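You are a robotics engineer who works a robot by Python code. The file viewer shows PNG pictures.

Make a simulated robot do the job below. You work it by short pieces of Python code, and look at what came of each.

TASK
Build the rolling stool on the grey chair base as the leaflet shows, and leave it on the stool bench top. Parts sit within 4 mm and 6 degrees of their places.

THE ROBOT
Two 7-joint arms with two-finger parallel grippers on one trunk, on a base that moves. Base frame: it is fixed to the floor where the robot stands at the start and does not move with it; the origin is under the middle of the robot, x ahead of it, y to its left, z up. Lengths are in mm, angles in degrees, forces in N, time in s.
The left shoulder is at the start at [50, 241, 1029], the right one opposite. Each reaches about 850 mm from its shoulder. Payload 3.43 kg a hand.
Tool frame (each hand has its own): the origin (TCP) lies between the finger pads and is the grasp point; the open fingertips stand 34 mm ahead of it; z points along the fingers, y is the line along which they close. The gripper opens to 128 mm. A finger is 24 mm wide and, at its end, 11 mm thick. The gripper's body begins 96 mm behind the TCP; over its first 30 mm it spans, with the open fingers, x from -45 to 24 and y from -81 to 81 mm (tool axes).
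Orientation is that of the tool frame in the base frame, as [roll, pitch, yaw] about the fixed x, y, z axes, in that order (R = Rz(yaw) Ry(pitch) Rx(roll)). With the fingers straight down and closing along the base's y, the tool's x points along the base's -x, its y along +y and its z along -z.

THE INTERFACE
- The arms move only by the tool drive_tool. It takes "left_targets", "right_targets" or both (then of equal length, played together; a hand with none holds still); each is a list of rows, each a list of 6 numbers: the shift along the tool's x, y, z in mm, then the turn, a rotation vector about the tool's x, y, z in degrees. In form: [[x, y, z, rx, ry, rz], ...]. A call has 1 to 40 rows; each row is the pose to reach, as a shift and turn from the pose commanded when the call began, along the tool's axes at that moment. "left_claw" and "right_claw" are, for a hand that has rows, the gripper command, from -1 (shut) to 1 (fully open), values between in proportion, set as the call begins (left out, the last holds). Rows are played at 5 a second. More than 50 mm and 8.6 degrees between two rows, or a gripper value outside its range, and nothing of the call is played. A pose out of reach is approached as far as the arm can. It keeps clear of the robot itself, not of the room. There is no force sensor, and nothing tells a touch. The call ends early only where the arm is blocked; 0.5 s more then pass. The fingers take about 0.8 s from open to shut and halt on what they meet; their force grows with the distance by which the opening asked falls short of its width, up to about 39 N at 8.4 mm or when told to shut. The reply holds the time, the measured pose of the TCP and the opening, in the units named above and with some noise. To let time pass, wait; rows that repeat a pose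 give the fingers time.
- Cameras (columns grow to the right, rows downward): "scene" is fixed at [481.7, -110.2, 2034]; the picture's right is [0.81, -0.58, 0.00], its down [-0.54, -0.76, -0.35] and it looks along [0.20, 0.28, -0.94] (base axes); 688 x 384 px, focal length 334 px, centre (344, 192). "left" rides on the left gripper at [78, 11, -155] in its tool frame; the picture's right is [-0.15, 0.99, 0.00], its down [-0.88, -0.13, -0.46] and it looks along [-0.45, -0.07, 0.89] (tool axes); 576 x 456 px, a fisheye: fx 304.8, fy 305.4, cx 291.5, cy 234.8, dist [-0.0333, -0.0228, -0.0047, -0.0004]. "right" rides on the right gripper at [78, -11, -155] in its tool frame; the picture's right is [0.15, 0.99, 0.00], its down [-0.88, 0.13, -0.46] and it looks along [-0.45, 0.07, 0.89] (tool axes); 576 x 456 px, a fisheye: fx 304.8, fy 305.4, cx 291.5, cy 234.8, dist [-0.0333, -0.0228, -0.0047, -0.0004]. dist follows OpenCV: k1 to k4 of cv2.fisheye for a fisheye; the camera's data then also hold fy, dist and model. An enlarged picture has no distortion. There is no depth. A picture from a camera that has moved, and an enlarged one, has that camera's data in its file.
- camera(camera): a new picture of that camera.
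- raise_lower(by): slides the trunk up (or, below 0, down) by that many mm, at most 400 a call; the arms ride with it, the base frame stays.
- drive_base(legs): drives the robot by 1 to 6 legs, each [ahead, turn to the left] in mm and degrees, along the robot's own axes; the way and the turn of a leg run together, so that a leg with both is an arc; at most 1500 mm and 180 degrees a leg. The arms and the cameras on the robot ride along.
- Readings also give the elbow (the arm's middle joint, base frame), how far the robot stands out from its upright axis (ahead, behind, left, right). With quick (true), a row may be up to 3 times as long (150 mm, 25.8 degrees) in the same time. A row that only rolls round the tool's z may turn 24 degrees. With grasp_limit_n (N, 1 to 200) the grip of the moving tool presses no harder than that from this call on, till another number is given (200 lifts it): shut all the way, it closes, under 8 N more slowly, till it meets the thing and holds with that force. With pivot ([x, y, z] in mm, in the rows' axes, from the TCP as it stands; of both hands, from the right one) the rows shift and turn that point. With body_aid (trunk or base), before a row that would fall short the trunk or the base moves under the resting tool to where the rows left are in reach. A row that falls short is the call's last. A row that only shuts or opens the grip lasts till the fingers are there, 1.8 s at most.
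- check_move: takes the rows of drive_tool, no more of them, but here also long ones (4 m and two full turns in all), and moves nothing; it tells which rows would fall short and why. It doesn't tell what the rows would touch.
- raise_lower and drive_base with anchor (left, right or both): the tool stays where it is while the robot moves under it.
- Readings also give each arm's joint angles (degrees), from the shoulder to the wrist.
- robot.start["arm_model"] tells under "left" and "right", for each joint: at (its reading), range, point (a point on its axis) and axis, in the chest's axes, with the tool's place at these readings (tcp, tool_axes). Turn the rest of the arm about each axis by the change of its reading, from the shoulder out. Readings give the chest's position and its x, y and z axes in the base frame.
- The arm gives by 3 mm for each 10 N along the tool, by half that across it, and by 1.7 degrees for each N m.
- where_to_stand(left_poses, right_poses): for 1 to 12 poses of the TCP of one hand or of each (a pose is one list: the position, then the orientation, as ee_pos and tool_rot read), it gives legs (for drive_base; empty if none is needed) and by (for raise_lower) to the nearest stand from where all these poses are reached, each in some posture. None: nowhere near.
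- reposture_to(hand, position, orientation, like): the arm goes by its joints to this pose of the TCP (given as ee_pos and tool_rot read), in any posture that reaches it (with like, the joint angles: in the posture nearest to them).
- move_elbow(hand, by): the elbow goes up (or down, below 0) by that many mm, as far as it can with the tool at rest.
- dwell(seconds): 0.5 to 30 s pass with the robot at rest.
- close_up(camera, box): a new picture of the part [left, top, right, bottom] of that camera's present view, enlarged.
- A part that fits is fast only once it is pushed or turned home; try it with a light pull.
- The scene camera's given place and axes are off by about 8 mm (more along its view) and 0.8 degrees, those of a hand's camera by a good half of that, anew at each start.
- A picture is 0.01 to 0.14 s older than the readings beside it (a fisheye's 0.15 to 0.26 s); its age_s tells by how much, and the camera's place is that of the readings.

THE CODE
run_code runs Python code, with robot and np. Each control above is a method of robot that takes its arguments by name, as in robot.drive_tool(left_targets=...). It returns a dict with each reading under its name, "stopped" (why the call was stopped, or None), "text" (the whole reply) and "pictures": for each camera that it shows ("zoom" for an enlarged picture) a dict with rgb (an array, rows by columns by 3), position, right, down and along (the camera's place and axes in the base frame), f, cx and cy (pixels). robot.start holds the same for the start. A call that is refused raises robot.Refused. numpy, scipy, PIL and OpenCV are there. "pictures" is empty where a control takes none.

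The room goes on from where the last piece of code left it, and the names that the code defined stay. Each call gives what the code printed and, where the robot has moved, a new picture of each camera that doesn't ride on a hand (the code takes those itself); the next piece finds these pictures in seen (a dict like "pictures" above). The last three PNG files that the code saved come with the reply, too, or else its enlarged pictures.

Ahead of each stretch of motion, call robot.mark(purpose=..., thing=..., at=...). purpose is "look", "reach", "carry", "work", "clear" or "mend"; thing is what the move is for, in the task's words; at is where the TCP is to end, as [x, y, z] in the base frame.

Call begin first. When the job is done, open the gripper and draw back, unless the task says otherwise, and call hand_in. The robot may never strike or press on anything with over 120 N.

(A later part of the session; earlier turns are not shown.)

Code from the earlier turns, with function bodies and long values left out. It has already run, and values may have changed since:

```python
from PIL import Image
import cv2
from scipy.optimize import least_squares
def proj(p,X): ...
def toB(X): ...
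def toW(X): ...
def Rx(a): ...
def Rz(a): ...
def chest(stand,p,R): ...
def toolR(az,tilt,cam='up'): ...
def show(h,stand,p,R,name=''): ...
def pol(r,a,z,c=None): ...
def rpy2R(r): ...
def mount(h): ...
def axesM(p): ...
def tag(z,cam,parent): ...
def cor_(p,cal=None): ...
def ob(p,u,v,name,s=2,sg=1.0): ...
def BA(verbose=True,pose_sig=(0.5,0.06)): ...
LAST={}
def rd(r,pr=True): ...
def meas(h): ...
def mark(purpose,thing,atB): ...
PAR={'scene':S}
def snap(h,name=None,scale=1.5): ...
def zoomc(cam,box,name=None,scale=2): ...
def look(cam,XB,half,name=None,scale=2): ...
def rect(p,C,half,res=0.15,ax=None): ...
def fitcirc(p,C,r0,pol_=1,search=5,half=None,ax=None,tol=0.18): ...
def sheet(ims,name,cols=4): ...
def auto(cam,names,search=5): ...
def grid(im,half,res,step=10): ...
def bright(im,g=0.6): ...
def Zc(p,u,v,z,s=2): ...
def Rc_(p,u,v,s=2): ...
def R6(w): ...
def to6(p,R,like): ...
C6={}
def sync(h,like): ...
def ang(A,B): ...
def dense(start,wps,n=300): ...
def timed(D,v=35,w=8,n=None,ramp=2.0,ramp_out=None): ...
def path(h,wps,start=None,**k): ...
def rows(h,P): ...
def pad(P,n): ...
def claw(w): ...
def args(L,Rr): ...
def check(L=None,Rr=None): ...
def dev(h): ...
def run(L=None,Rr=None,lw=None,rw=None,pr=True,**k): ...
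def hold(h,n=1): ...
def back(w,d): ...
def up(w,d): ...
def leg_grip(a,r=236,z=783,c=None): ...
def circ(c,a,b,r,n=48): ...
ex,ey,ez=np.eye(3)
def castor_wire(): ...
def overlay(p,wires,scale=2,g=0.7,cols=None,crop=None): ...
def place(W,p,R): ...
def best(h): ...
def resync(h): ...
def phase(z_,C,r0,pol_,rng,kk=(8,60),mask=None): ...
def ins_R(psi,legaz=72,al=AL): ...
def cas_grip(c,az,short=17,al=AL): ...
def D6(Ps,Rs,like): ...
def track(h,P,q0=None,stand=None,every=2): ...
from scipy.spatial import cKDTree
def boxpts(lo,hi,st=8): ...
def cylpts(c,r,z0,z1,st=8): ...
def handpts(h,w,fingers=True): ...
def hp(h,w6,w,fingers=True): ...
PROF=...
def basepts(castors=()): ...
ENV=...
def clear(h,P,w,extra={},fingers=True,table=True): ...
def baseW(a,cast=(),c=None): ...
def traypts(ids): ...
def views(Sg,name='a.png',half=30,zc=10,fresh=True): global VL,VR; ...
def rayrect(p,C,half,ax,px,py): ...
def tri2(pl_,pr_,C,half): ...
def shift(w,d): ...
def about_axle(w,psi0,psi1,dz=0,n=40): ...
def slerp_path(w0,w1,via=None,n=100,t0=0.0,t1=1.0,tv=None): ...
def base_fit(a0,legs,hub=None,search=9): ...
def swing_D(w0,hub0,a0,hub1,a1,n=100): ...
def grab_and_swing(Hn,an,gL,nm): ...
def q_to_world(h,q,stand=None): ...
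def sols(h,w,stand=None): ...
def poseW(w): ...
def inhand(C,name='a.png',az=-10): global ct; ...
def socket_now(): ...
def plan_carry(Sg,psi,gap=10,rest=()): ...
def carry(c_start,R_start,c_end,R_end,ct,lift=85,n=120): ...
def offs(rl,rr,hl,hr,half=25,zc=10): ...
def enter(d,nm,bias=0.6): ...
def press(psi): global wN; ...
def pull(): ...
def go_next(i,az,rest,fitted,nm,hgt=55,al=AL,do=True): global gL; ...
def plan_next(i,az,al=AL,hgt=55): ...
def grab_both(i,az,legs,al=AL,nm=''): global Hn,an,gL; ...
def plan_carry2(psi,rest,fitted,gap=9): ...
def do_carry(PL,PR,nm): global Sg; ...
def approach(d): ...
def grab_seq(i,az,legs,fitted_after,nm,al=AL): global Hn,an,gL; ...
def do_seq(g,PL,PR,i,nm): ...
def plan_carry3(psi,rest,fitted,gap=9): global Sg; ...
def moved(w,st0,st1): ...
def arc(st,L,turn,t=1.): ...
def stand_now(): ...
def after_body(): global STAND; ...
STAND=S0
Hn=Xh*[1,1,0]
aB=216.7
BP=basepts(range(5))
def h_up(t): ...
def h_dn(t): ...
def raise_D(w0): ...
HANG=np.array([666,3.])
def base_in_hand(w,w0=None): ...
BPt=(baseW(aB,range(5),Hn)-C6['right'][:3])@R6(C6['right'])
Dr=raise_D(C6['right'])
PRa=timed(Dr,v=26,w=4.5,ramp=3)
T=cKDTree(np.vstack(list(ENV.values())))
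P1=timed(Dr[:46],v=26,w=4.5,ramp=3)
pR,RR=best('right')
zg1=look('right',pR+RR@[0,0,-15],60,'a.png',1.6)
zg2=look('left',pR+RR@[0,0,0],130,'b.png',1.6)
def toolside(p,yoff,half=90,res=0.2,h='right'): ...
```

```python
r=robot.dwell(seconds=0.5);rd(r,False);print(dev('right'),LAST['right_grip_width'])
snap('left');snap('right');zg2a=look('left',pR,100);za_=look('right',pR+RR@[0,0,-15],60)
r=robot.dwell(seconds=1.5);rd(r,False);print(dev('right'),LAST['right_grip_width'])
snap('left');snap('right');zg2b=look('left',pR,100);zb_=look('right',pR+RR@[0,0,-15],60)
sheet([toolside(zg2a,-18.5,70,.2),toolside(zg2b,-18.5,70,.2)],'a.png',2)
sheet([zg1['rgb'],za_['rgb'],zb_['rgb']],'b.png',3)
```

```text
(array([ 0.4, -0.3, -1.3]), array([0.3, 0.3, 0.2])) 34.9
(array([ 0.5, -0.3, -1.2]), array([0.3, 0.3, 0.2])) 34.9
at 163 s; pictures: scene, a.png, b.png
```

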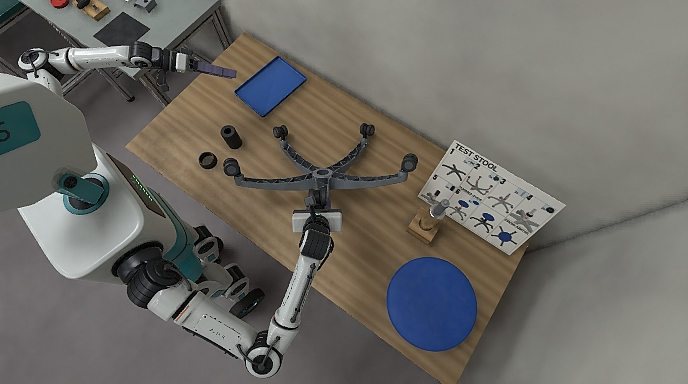

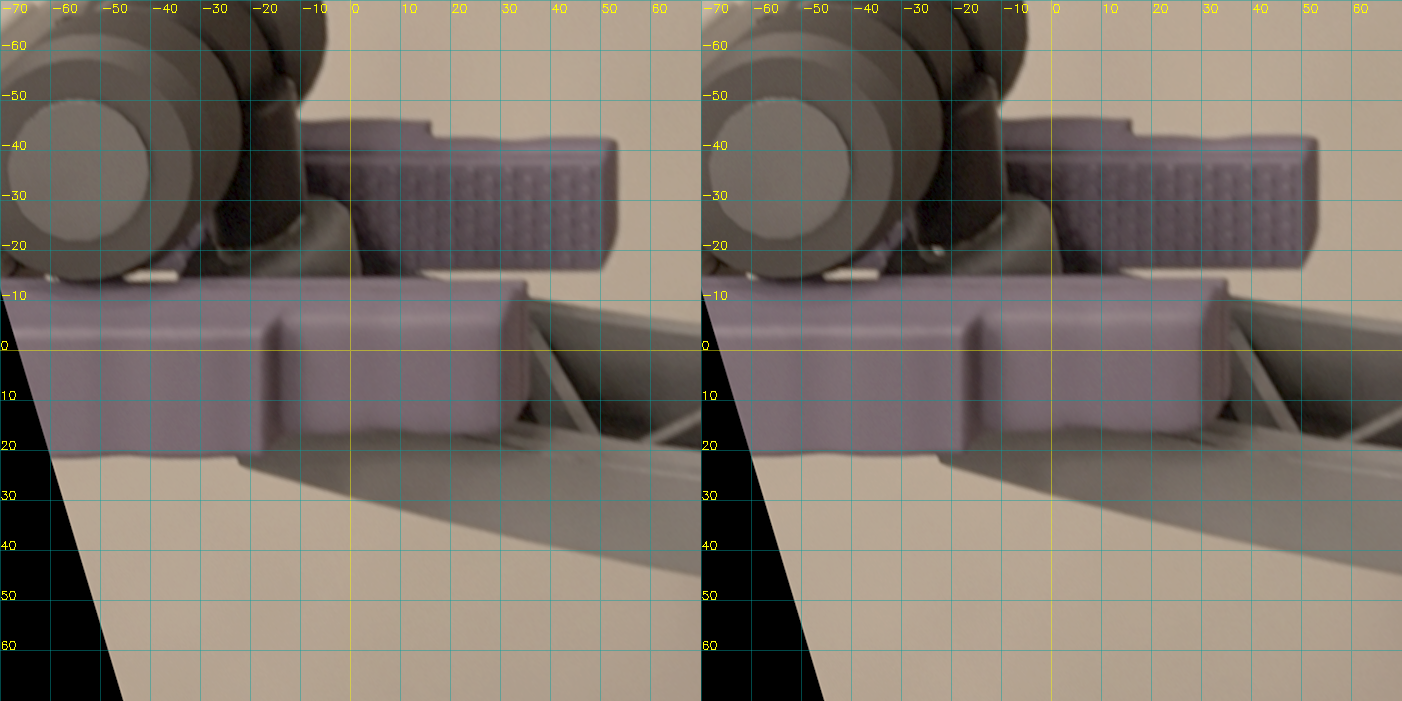

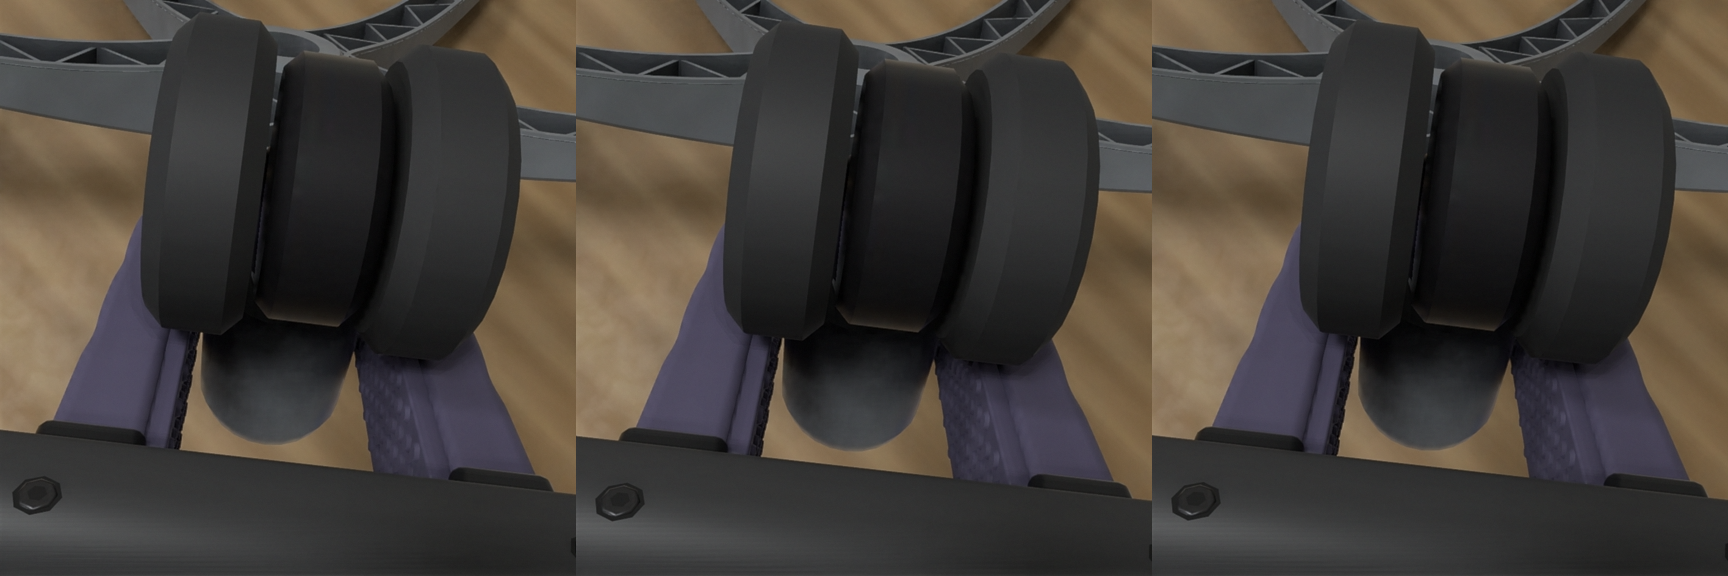

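```python
RG,ZG=275,811
from scipy.optimize import brentq
w0=C6['right'].copy();th0=brentq(lambda t:720+h_up(t)-w0[2]+1.3,20,60);rel=90-w0[4]-th0;print(th0,rel,w0)
def raise2(t0,t1):
    out=[]
    for t in np.linspace(t0,t1,60):
        k=(t-th0)/(90-rel-th0);out.append(np.r_[w0[:2]+(HANG-w0[:2])*k,720+h_up(t)+1.3+7*k,w0[3],90-rel-t,w0[5]])
    return np.array(out)
P=timed(raise2(th0,70),v=22,w=4,ramp=3);check(None,P)
mark('carry','chair base, turning it over',np.r_[HANG,1295])
run(Rr=pad(P,len(P)+1))
def gripview(name='a.png'):
    snap('left');snap('right','b.png');pR,RR=best('right')
    a=toolside(look('left',pR,100),-18 if (RR.T@(toB(PAR['left']['position'])-pR))[1]<0 else 18,70,.2)
    b=cv2.resize(look('right',pR+RR@[0,0,-15],60)['rgb'],a.shape[:2]);sheet([a,b],name,2)
gripview()
```

```text
40.766836613615254 5.776303102767216 [ 635.9  -25.7 1086.2   36.4   43.5    0.1]
every row is in reach
t 166.0 chest z 1230.9
   left [ 810.7  499.6 1117.8] dev [-0.9 -1.2 -0.2] [0.  0.1 0. ] w 63.7 q [78, 78, -77, 118, -98, 30, -118] elb [ 467.  878. 1214.]
   right [ 656.9   -7.  1246.5] dev [ 0.7 -0.6  1.6] [ 0.3  0.  -0.3] w 34.9 q [102, 47, -60, 81, 96, -115, 171] elb [ 394. -123. 1285.]
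at 166 s; pictures: scene, b.png, a.png
```

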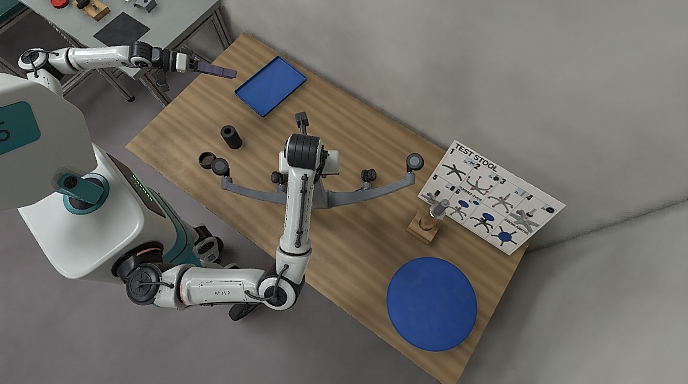

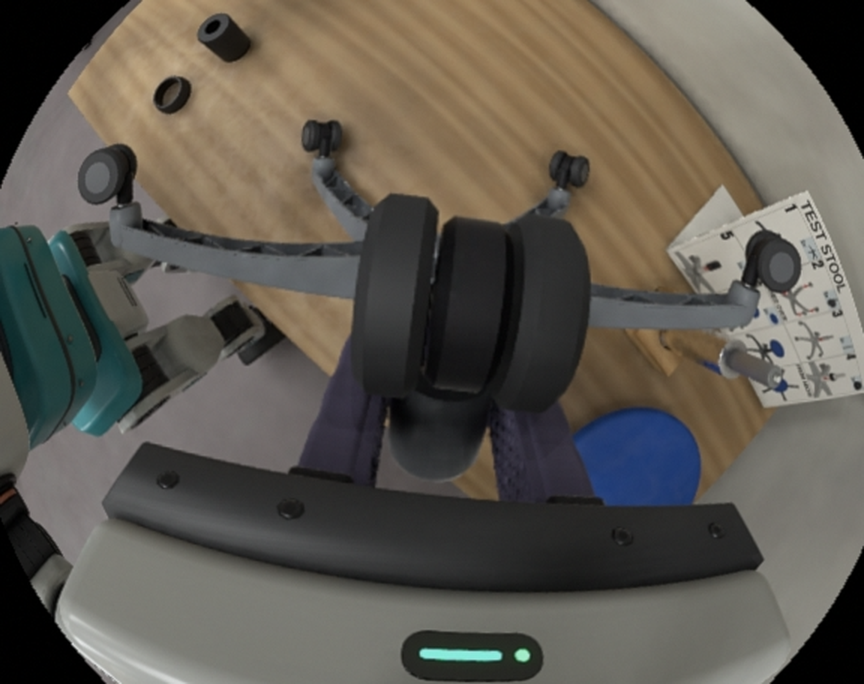

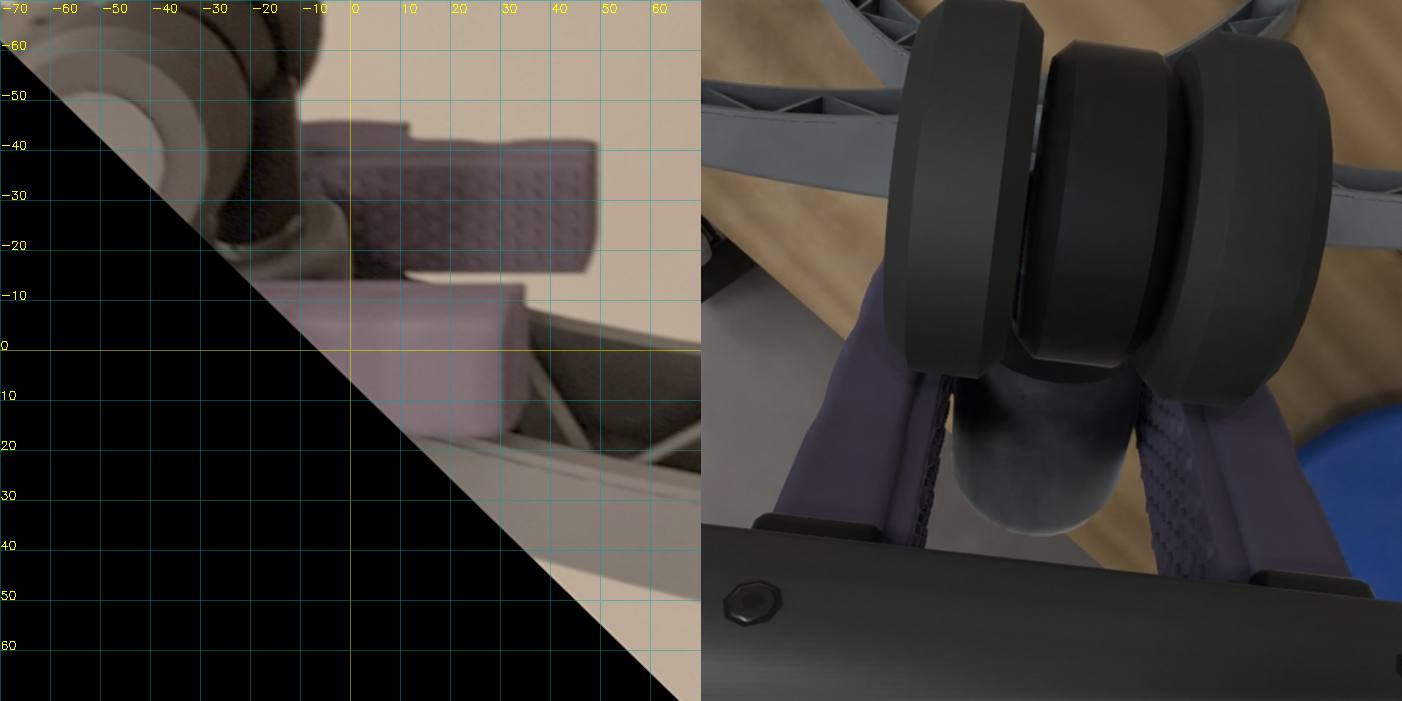

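```python
pS=robot.camera(camera='scene')['pictures']['scene']
Image.fromarray(pS['rgb']).resize((1376,768),Image.LANCZOS).save('s.png')
pl=snap('left','l.png'); pr=snap('right','r.png')
print(PROF, BP.shape, ENV.keys())
print(LAST)
```

```text
[[ 36.  720.  765.   24. ]
 [ 80.  724.  766.   22. ]
 [140.  736.  768.   20. ]
 [200.  753.  779.   19. ]
 [240.  767.  791.   18.5]
 [280.  783.  803.   17. ]
 [298.  788.  809.   16. ]] (3300, 3) dict_keys(['sleeve', 'ring', 'lift'])
{'stopped': None, 'clock': 166.0, 'left_ee_pos': [600.0, 739.5, 1117.8], 'left_tool_rot': [-123.0, 31.1, -137.1], 'left_grip_width': 63.7, 'left_joint angles': [77.7, 77.7, -76.6, 117.5, -98.2, 30.3, -118.3], 'left_elbow': [151.0, 982.8, 1214.1], 'right_ee_pos': [622.3, 210.5, 1246.5], 'right_tool_rot': [-179.7, -14.4, 55.3], 'right_grip_width': 34.9, 'right_joint angles': [101.6, 46.6, -59.8, 80.9, 95.9, -115.1, 171.1], 'right_elbow': [412.5, 13.9, 1285.0], 'trunk travel left (down, up)': [-399.0, 2.0], 'robot x, y, heading': [86.5, 429.7, 6.9], 'stands out': [583.0, 280.0, 603.0, 526.0], 'chest position': [88.0, 431.0, 1230.9], 'chest axes': [[0.9922, 0.1249, -0.0012], [-0.1249, 0.9922, 0.0008], [0.0013, -0.0006, 1.0]], "left joints allow a turn about the tool's z of": [50.0, -290.0], "right joints allow a turn about the tool's z of": [0.0, -340.0]}
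at 166 s; pictures: s.png, l.png, r.png
```

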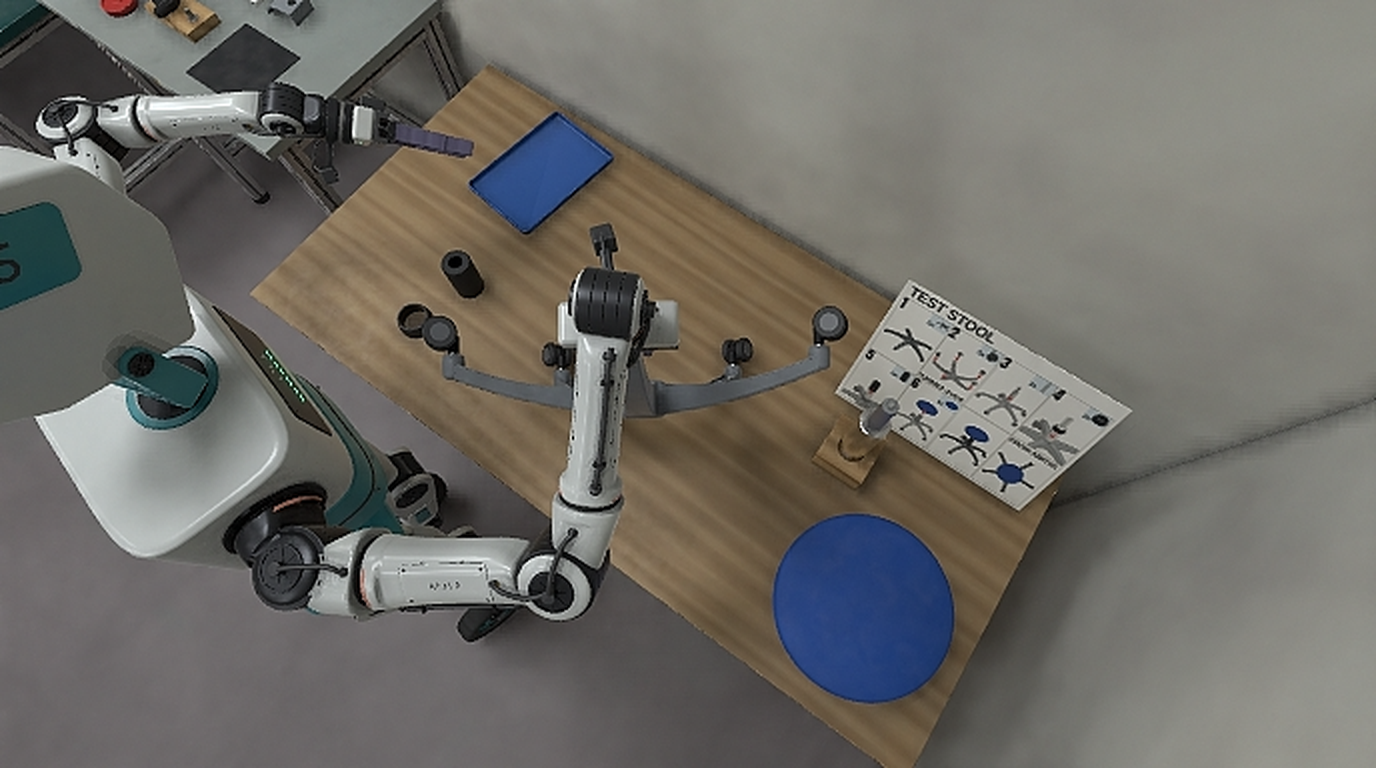

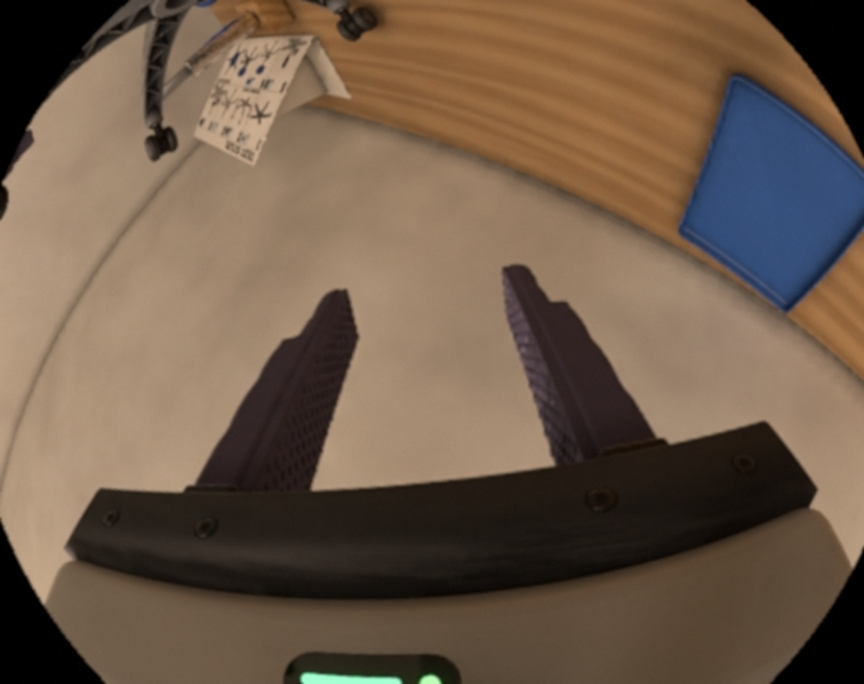

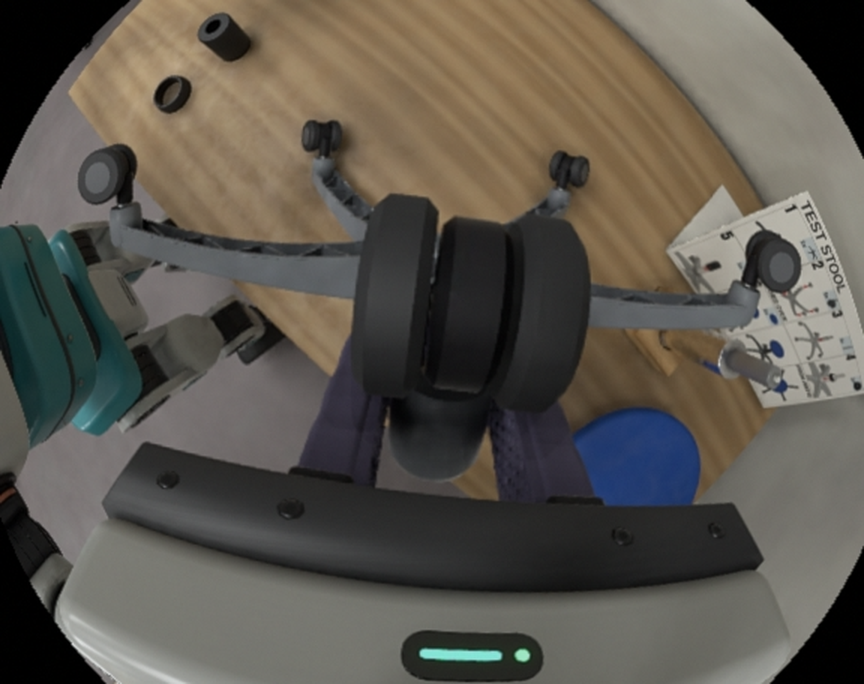

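```python
def base_wires():
    W=[circ([0,0,720],ex,ey,36.5),circ([0,0,782],ex,ey,36.5)]
    for k in range(5):
        M=Rz(72*k)
        Q=[circ([297.5,0,823.7],ex,ey,16.5),circ([297.5,0,790],ex,ey,16.5)]+[circ([317.5,y,856.2],ex,ez,25) for y in(-21.5,21.5)]
        for sg in(1,-1):
            Q+=[np.c_[PROF[:,0],sg*PROF[:,3],PROF[:,2]],np.c_[PROF[:,0],sg*PROF[:,3],PROF[:,1]]]
        W+=[q@M.T for q in Q]
    return W
BW=base_wires()
def b2t(X,g):
    """base (upside-down, leg B along x) -> tool; g=[RG,YG,ZG,rel,rollx,rollz]"""
    r_=np.radians(g[3]);M=np.array([[-np.sin(r_),0,np.cos(r_)],[0,1,0],[-np.cos(r_),0,-np.sin(r_)]])
    return (np.asarray(X,float)-g[:3])@(Rx(g[4])@Rz(g[5])@M).T
GB=np.array([275,0,811,3.5,0,0.])
pR,RR=best('right')
im=overlay(PAR['right'],[pR+b2t(w,GB)@RR.T for w in BW],scale=2);Image.fromarray(im).save('a.png')
pS=snap('scene');PAR['scene']=pS
zS=look('scene',pR+b2t([0,0,780],GB)@RR.T,400)
Image.fromarray(overlay(zS,[pR+b2t(w,GB)@RR.T for w in BW],scale=2)).save('b.png')
zL=look('left',pR+b2t([0,0,780],GB)@RR.T,400)
Image.fromarray(overlay(zL,[pR+b2t(w,GB)@RR.T for w in BW],scale=2)).save('c.png')
print(pR,(pR+b2t(BP,GB)@RR.T)[:,2].min())
```

```text
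[ 656.9   -7.4 1246.2] 718.1964665245386
at 166 s; pictures: a.png, b.png, c.png
```

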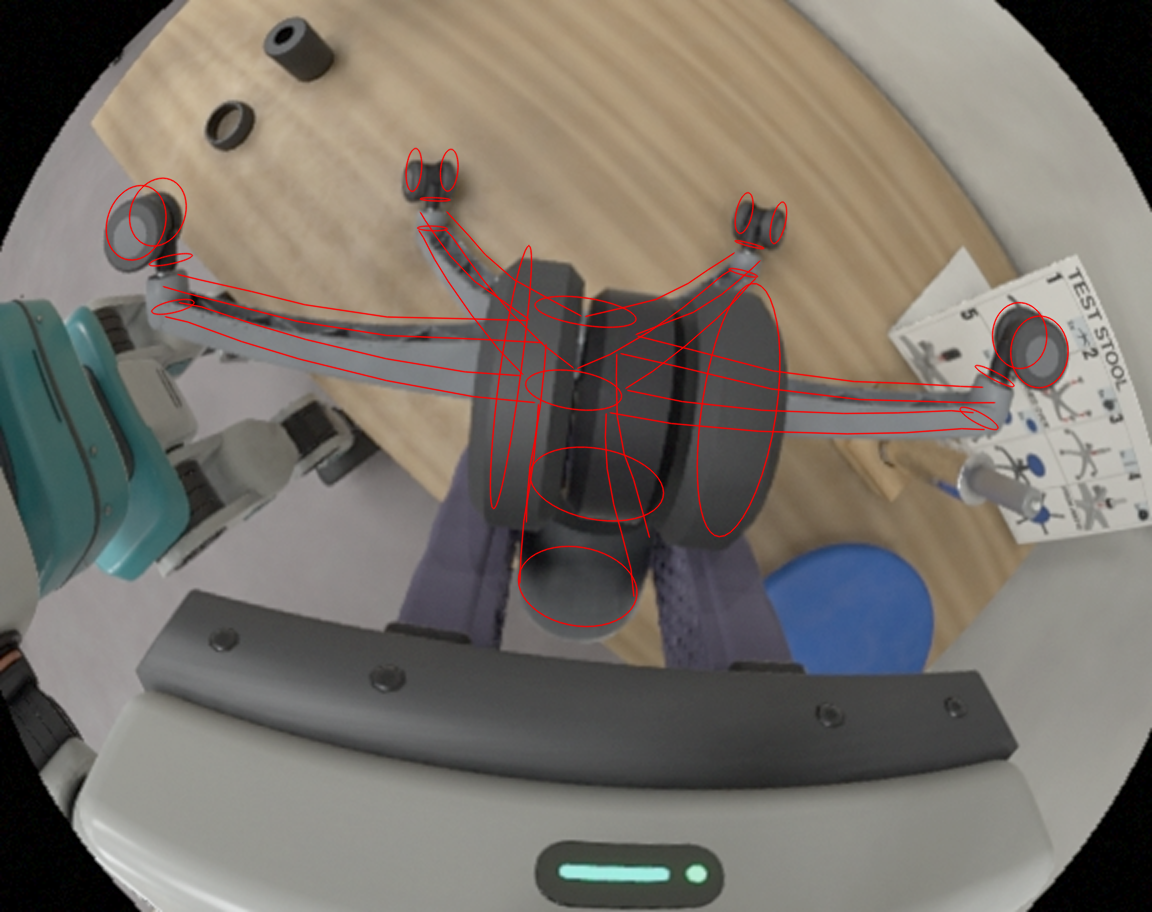

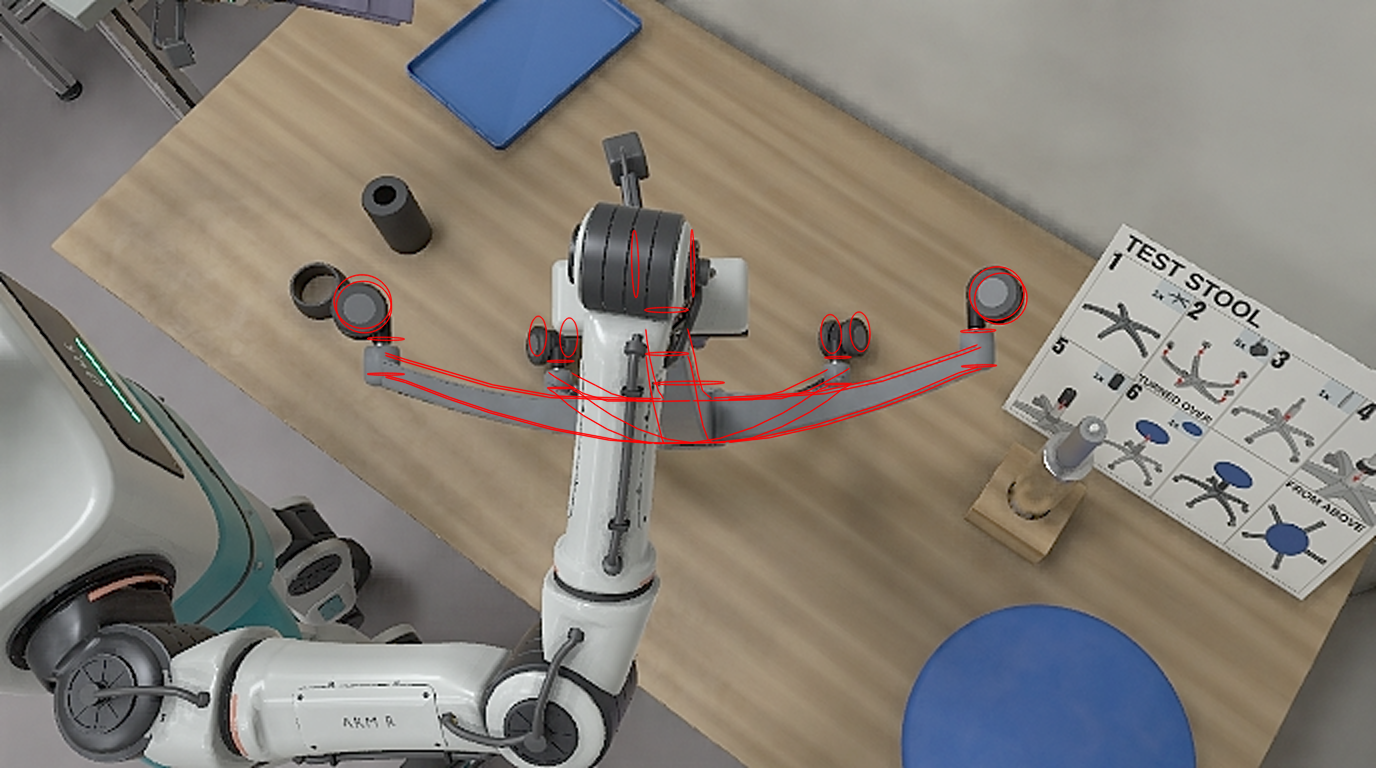

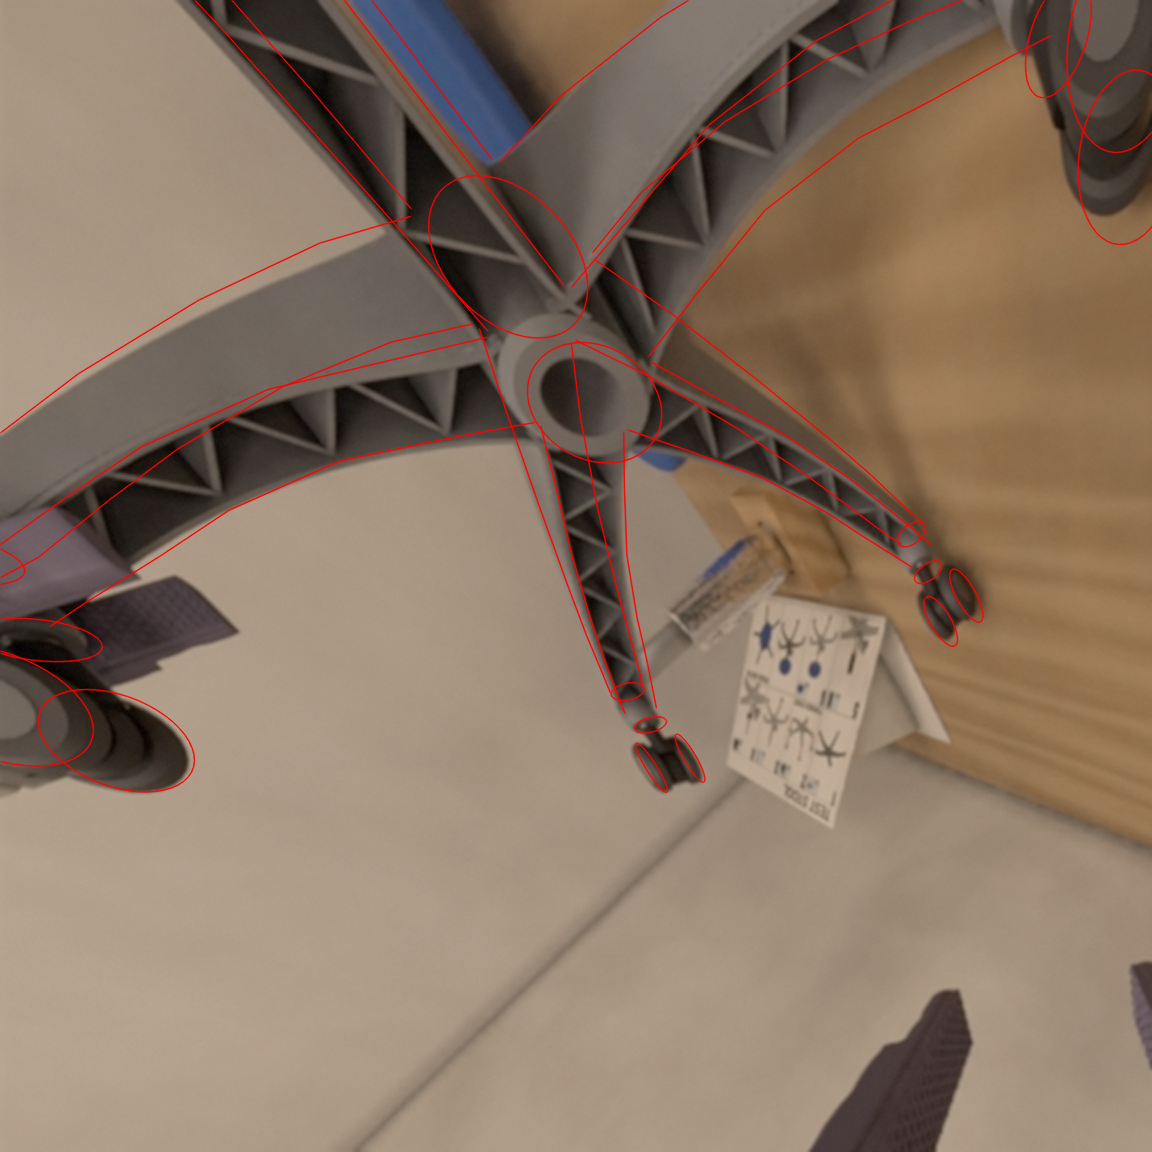

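```python
def legpt(k,r,y,z): return Rz(72*k)@np.array([r,y,z],float)
F_={'Rdisc':legpt(1,317.5,-25,856.2),'Ldisc':legpt(4,317.5,25,856.2),'Rfar':legpt(2,317.5,0,856.2),'Lfar':legpt(3,317.5,0,856.2),'Rmid':legpt(1,317.5,0,856.2),'bore':np.array([0,0,782.])}
def fit_grip(obs,g0,sig=(6,1,3,5,3,3)):
    pR,RR=best('right')
    def res(g):
        r=[]
        for p,sc,n,u,v,s in obs: r+=list((proj(cor_(p),toW(pR+RR@b2t(F_[n],g)))-[(u+.5)/sc-.5,(v+.5)/sc-.5])/s)
        return np.r_[r,(g-g0)/sig]
    s=least_squares(res,g0,loss='soft_l1');print(np.round(s.x,2),np.round(s.fun,1));return s.x
P_=PAR['right']
obs=[(P_,2,'Ldisc',131,234,.7),(P_,2,'Rdisc',1041,355,.7),(P_,2,'Lfar',432,180,.7),(P_,2,'Rfar',760,224,.7),
     (zS,2,'Ldisc',360,307,1),(zS,2,'Rdisc',991,293,1),(zS,2,'Lfar',553,345,1),(zS,2,'Rfar',845,338,1),(zL,2,'bore',581,391,2),(zL,2,'Rmid',668,760,2),(zL,2,'Rfar',950,603,2)]
GB=fit_grip(obs,GB)
Wb=pR+b2t(BP,GB)@RR.T
print(Wb[:,2].min(),Wb[np.argmin(Wb[:,2])], 'tilt',np.degrees(np.arccos((RR@(b2t([0,0,1],GB)-b2t([0,0,0],GB)))[2])))
for k in (2,3): print(k, pR+RR@b2t(legpt(k,317.5,0,856.2),GB), pR+RR@b2t(legpt(k,314,0,788),GB))
print(np.array([[t,h_up(t),h_dn(t)] for t in range(0,111,10)]).round(1))
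im=overlay(PAR['right'],[pR+b2t(w,GB)@RR.T for w in BW],scale=2);Image.fromarray(im).save('a.png')
```

```text
[273.4   1.1 812.5   2.6  -0.2  -0.6] [ 0.1 -0.   0.4  0.1 -1.7 -0.4 -0.3  0.1  0.5  0.5  1.9  0.1 -0.2  0.3  0.   0.3  1.6  1.2  0.1  0.5 -0.3 -0.6 -0.3  1.1  0.5 -0.2 -0.1 -0.2]
716.7388101304151 [707.8 256.1 716.7] tilt 73.09665718464181
2 [925.  -39.6 751.7] [870.8 -77.3 734.5]
3 [702.3 260.  751.5] [650.5 218.9 734.3]
[[  0.   91.   70.1]
 [ 10.  146.7 164.2]
 [ 20.  207.7 253.9]
 [ 30.  286.  336.1]
 [ 40.  359.7 409.1]
 [ 50.  422.4 469.8]
 [ 60.  472.4 517.4]
 [ 70.  518.9 549.8]
 [ 80.  550.7 566.4]
 [ 90.  566.8 566.8]
 [100.  566.4 550.7]
 [110.  549.8 518.9]]
at 166 s; pictures: a.png
```

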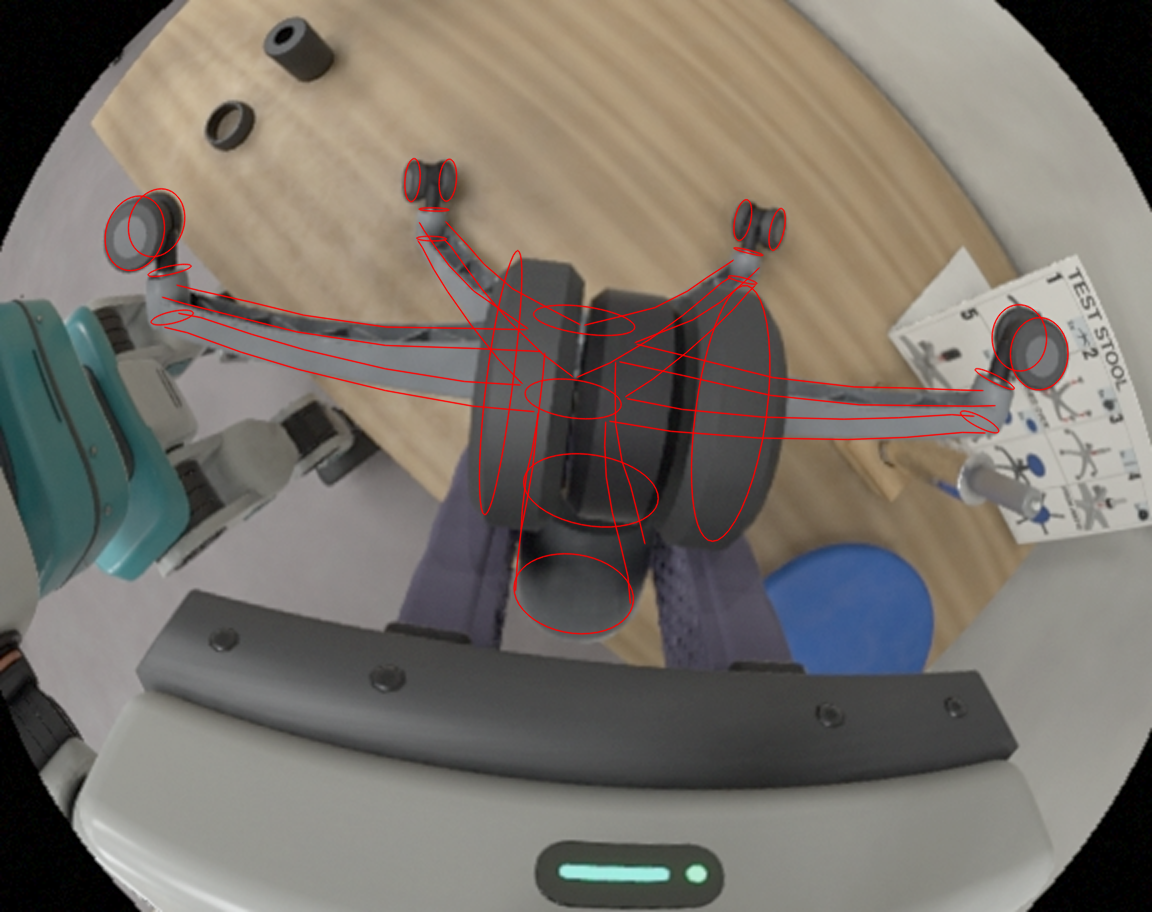

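```python
ws=C6['right'].copy()
D=[]
for k in np.linspace(0,1,60):
    tl=ws[4]*(1-k);t=90-2.6-tl
    lift_=np.interp(t,[73.2,80,87.4],[0,3,18])
    D.append(np.r_[ws[:2]+(HANG-ws[:2])*k,ws[2]+h_up(t)-h_up(90-2.6-ws[4])+lift_,ws[3],tl,ws[5]-6*k**2])
D=np.array(D);P1=timed(D,v=12,w=2.5)
print(P1.round(1))
check(Rr=P1)
track('right',P1)
top=P1[-1].copy()
sp=top.copy();sp[5]=-180
show('right',STAND,top[:3],R6(top));show('right',STAND,sp[:3],R6(sp))
```

```text
[[ 656.6   -6.  1247.1   36.4   13.6    0.1]
 [ 657.7   -4.9 1253.4   36.4   12.    -0.1]
 [ 659.3   -3.4 1260.8   36.4    9.7   -0.5]
 [ 660.7   -2.  1267.2   36.4    7.6   -1.2]
 [ 662.2   -0.7 1275.6   36.4    5.6   -2.1]
 [ 663.5    0.6 1283.4   36.4    3.6   -3.3]
 [ 664.8    1.8 1290.3   36.4    1.7   -4.5]
 [ 665.7    2.7 1294.9   36.4    0.4   -5.6]
 [ 666.     3.  1296.3   36.4    0.    -5.9]]
every row is in reach
0 [105, 46, -64, 79, 98, -115, 170] psi 66.0 jump 4
2 [116, 43, -80, 74, 105, -112, 167] psi 78.0 jump 8
4 [125, 38, -95, 67, 111, -111, 162] psi 90.0 jump 7
6 [132, 32, -107, 60, 118, -111, 155] psi 102.0 jump 6
8 [136, 28, -116, 56, 124, -110, 150] psi 111.0 jump 3
 | psi 102..138 best 129 m11 [143, 23, -136, 56, 138, -104, 144] | psi 102..138 best 129 m11 [143, 23, -136, 56, -42, 104, -36]
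 | psi 102..138 best 129 m11 [143, 23, -136, 56, 138, -104, -30] | psi 102..138 best 129 m11 [143, 23, -136, 56, -42, 104, 150]
at 166 s; pictures: scene
```

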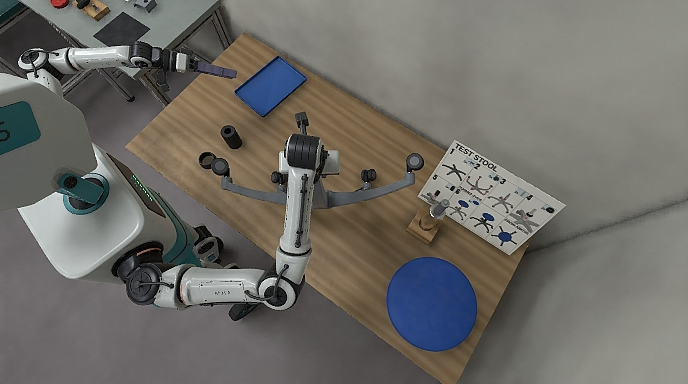

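```python
mark('carry','chair base',P1[-1][:3])
r=run(Rr=np.vstack([P1,P1[-1]]))
snap('left');snap('right');pR,RR=best('right');print(pR)
im=overlay(PAR['right'],[pR+b2t(w,GB)@RR.T for w in BW],scale=2);Image.fromarray(im).save('a.png')
zL=look('left',pR+b2t([0,0,780],GB)@RR.T,400)
Image.fromarray(overlay(zL,[pR+b2t(w,GB)@RR.T for w in BW],scale=2)).save('c.png')
```

```text
t 169.4 chest z 1228.9
   left [ 810.9  499.6 1117.8] dev [-0.7 -1.3 -0.2] [0.  0.1 0. ] w 63.7 q [78, 78, -77, 118, -98, 30, -118] elb [ 468.  878. 1215.]
   right [ 665.4    3.  1296. ] dev [-0.6  0.  -0.3] [ 0.1 -0.   0.4] w 34.9 q [129, 32, -101, 58, 114, -115, 154] elb [ 403.  -59. 1394.]
[ 665.5    3.5 1295.6]
at 169 s; pictures: scene, a.png, c.png
```

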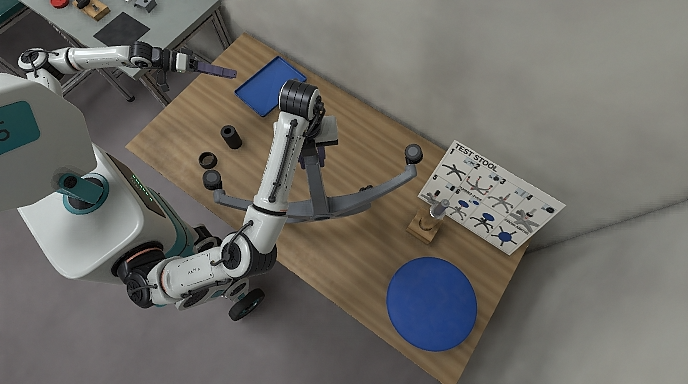

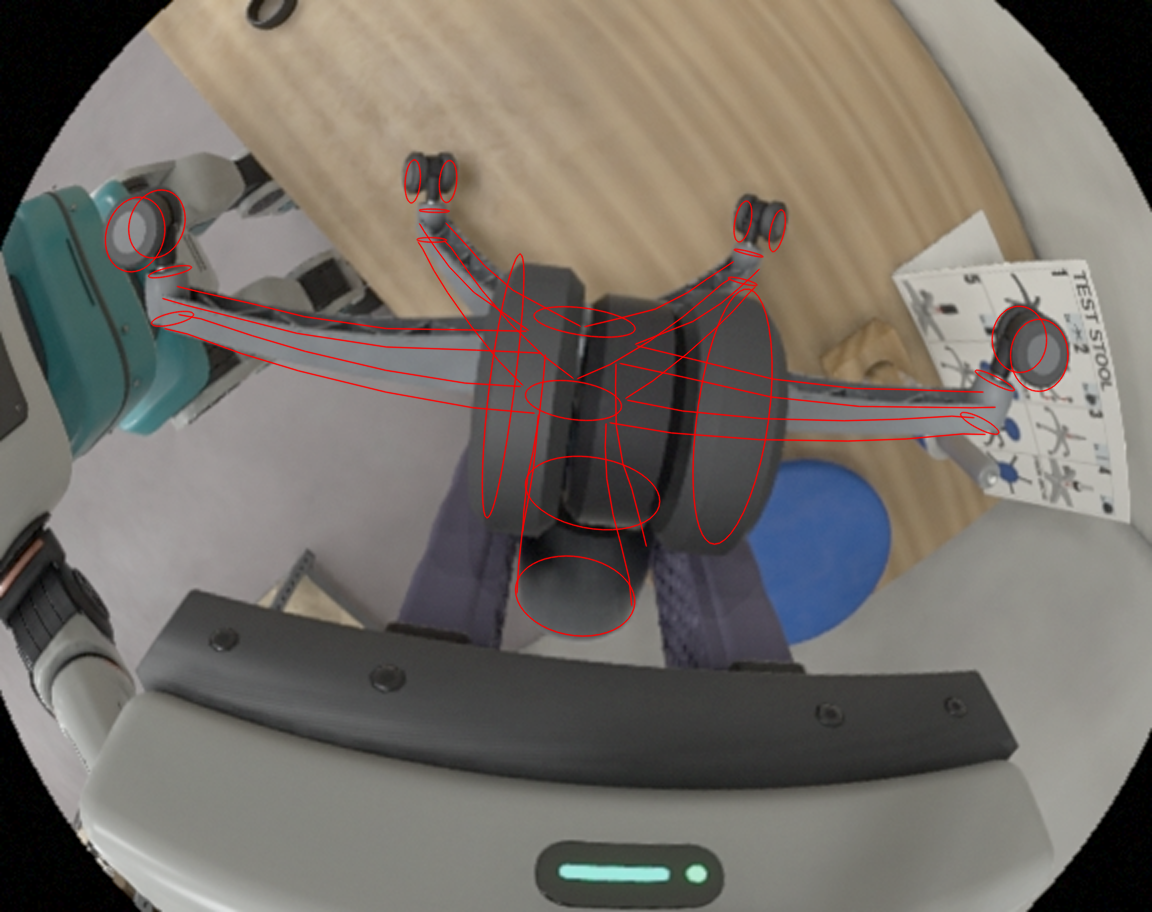

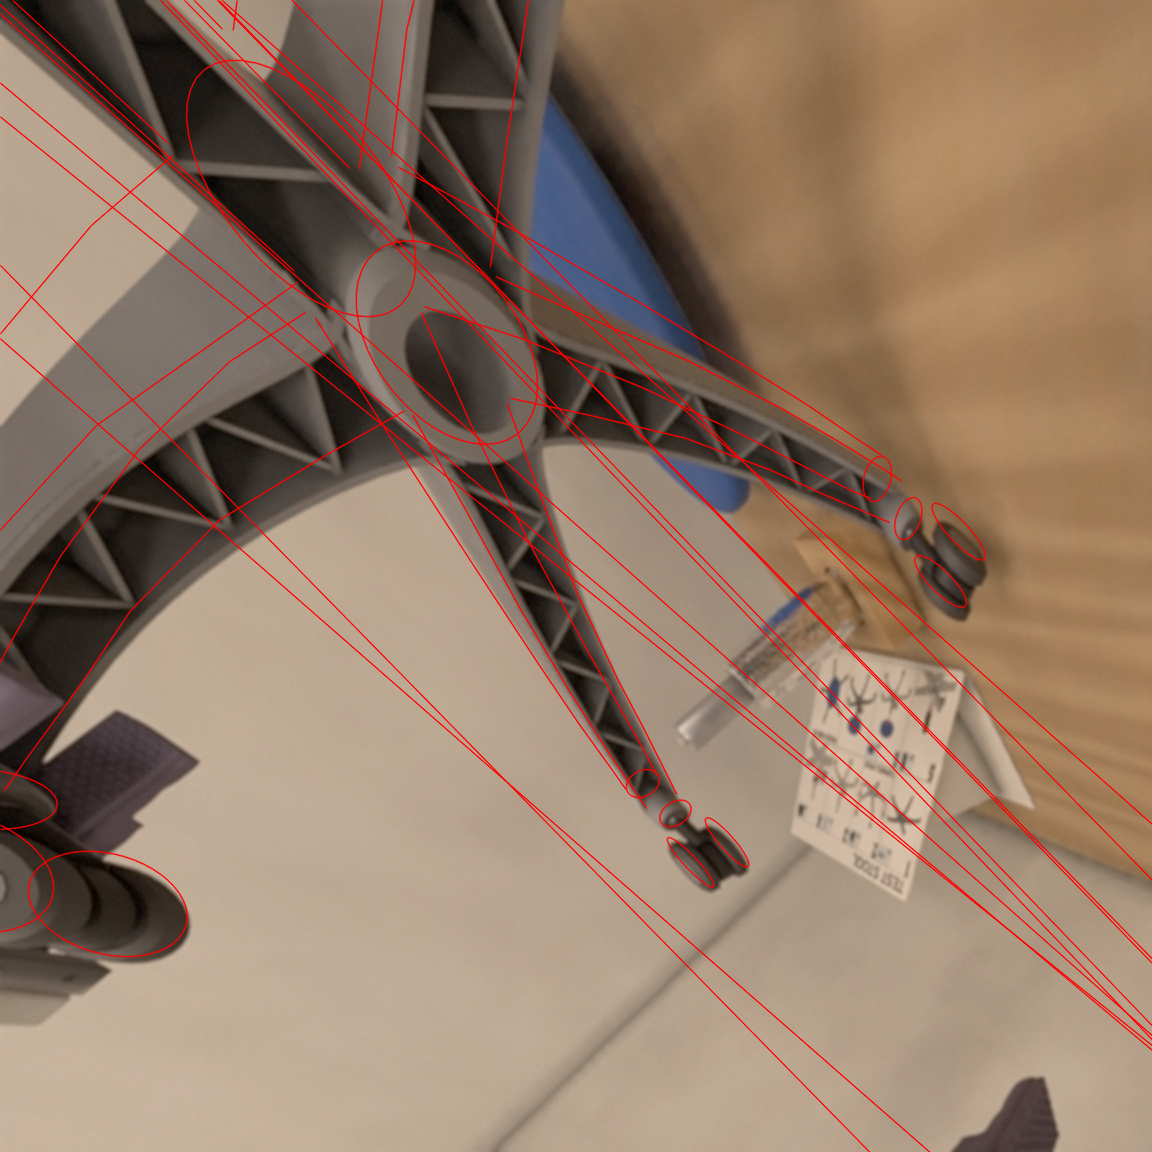

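```python
ws=C6['right'].copy()
s=np.linspace(0,1,300)
def sm(x): x=np.clip(x,0,1);return x*x*(3-2*x)
n=32
t=np.arange(1,n+1)
def trap(t,T,r):
    tt=np.linspace(0,T,1000);v=np.minimum(1,np.minimum(tt/r,(T-tt)/r));p=np.cumsum(v);p=(p-p[0])/(p[-1]-p[0]);return np.interp(t,tt,p)
kr=trap(t,27,4);kt=sm((t-23)/9)
P2=np.array([np.r_[ws[:2]-10*b*np.array([np.cos(.6),np.sin(.6)]),ws[2],ws[3]+(34-ws[3])*a,12*b,ws[5]+(-180-ws[5])*a] for a,b in zip(kr,kt)])
print(P2[::2].round(1),P2[-1])
GB[3]=3.7
check(Rr=P2)
BPt=b2t(BP,GB)
ENV['seat']=cylpts([637,-502],165,720,800);ENV['block']=boxpts([821,-389,720],[921,-289,779]);ENV['leaflet']=boxpts([975,-667,720],[1150,-235,1000],15)
def clearB(P,BPt):
    out={}
    W=[base_in_hand(w) for w in P]
    for n_,pts in ENV.items():
        T=cKDTree(pts);d=[T.query(x)[0].min() for x in W];out[n_]=(round(min(d)),int(np.argmin(d)))
    out['bench']=np.round([x[:,2].min()-720 for x in W]).astype(int).tolist()
    out['chest']=round(min(np.hypot(x[:,0]-338,x[:,1]-199).min() for x in W))
    print(out)
clearB(P2,BPt)
```

```text
[[ 666.     3.  1296.3   36.4    0.    -6.9]
 [ 666.     3.  1296.3   36.3    0.   -14.5]
 [ 666.     3.  1296.3   36.1    0.   -28.7]
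 [ 666.     3.  1296.3   35.9    0.   -43.9]
 [ 666.     3.  1296.3   35.7    0.   -59. ]
 [ 666.     3.  1296.3   35.5    0.   -74.1]
 [ 666.     3.  1296.3   35.3    0.   -89.3]
 [ 666.     3.  1296.3   35.     0.  -104.4]
 [ 666.     3.  1296.3   34.8    0.  -119.6]
 [ 666.     3.  1296.3   34.6    0.  -134.7]
 [ 666.     3.  1296.3   34.4    0.  -149.8]
 [ 666.     3.  1296.3   34.2    0.  -165. ]
 [ 665.     2.3 1296.3   34.1    1.5 -176.3]
 [ 662.6    0.6 1296.3   34.     5.  -180. ]
 [ 659.9   -1.2 1296.3   34.     8.9 -180. ]
 [ 658.    -2.5 1296.3   34.    11.6 -180. ]] [ 657.7   -2.6 1296.3   34.    12.  -180. ]
every row is in reach
{'sleeve': (266, 15), 'ring': (294, 17), 'lift': (73, 31), 'seat': (104, 22), 'block': (107, 26), 'leaflet': (121, 0), 'bench': [15, 15, 15, 15, 15, 15, 15, 15, 15, 15, 15, 15, 15, 15, 15, 15, 15, 15, 15, 15, 15, 15, 15, 14, 12, 11, 10, 9, 9, 10, 10, 11], 'chest': 46}
at 169 s; pictures: scene
```

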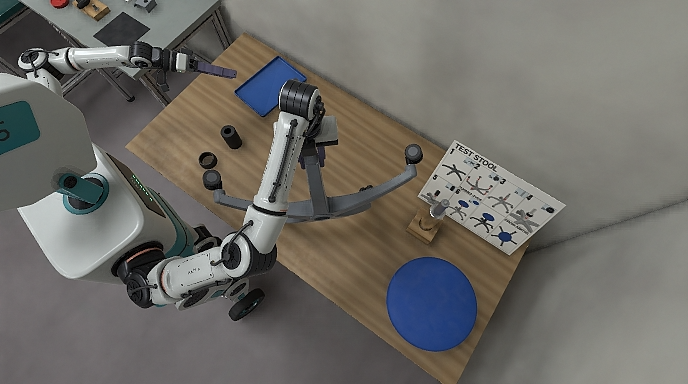

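```python
mark('carry','chair base',P2[-1][:3])
r=run(Rr=np.vstack([P2,P2[-1]]))
snap('left');snap('right');pR,RR=best('right');print(pR)
im=overlay(PAR['right'],[pR+b2t(w,GB)@RR.T for w in BW],scale=2);Image.fromarray(im).save('a.png')
zL=look('left',pR+b2t([0,0,780],GB)@RR.T,400)
Image.fromarray(overlay(zL,[pR+b2t(w,GB)@RR.T for w in BW],scale=2)).save('c.png')
```

```text
t 177.1 chest z 1228.2
   left [ 811.1  499.7 1117.6] dev [-0.5 -1.1 -0.4] [0.  0.1 0. ] w 63.7 q [78, 78, -77, 118, -98, 30, -118] elb [ 469.  876. 1216.]
   right [ 658.1   -3.9 1297.3] dev [ 0.3 -1.3  1. ] [0.2 0.5 0.3] w 34.9 q [134, 42, -105, 70, 120, -104, -16] elb [ 355.  -94. 1396.]
[ 658.    -2.9 1297. ]
at 177 s; pictures: scene, a.png, c.png
```

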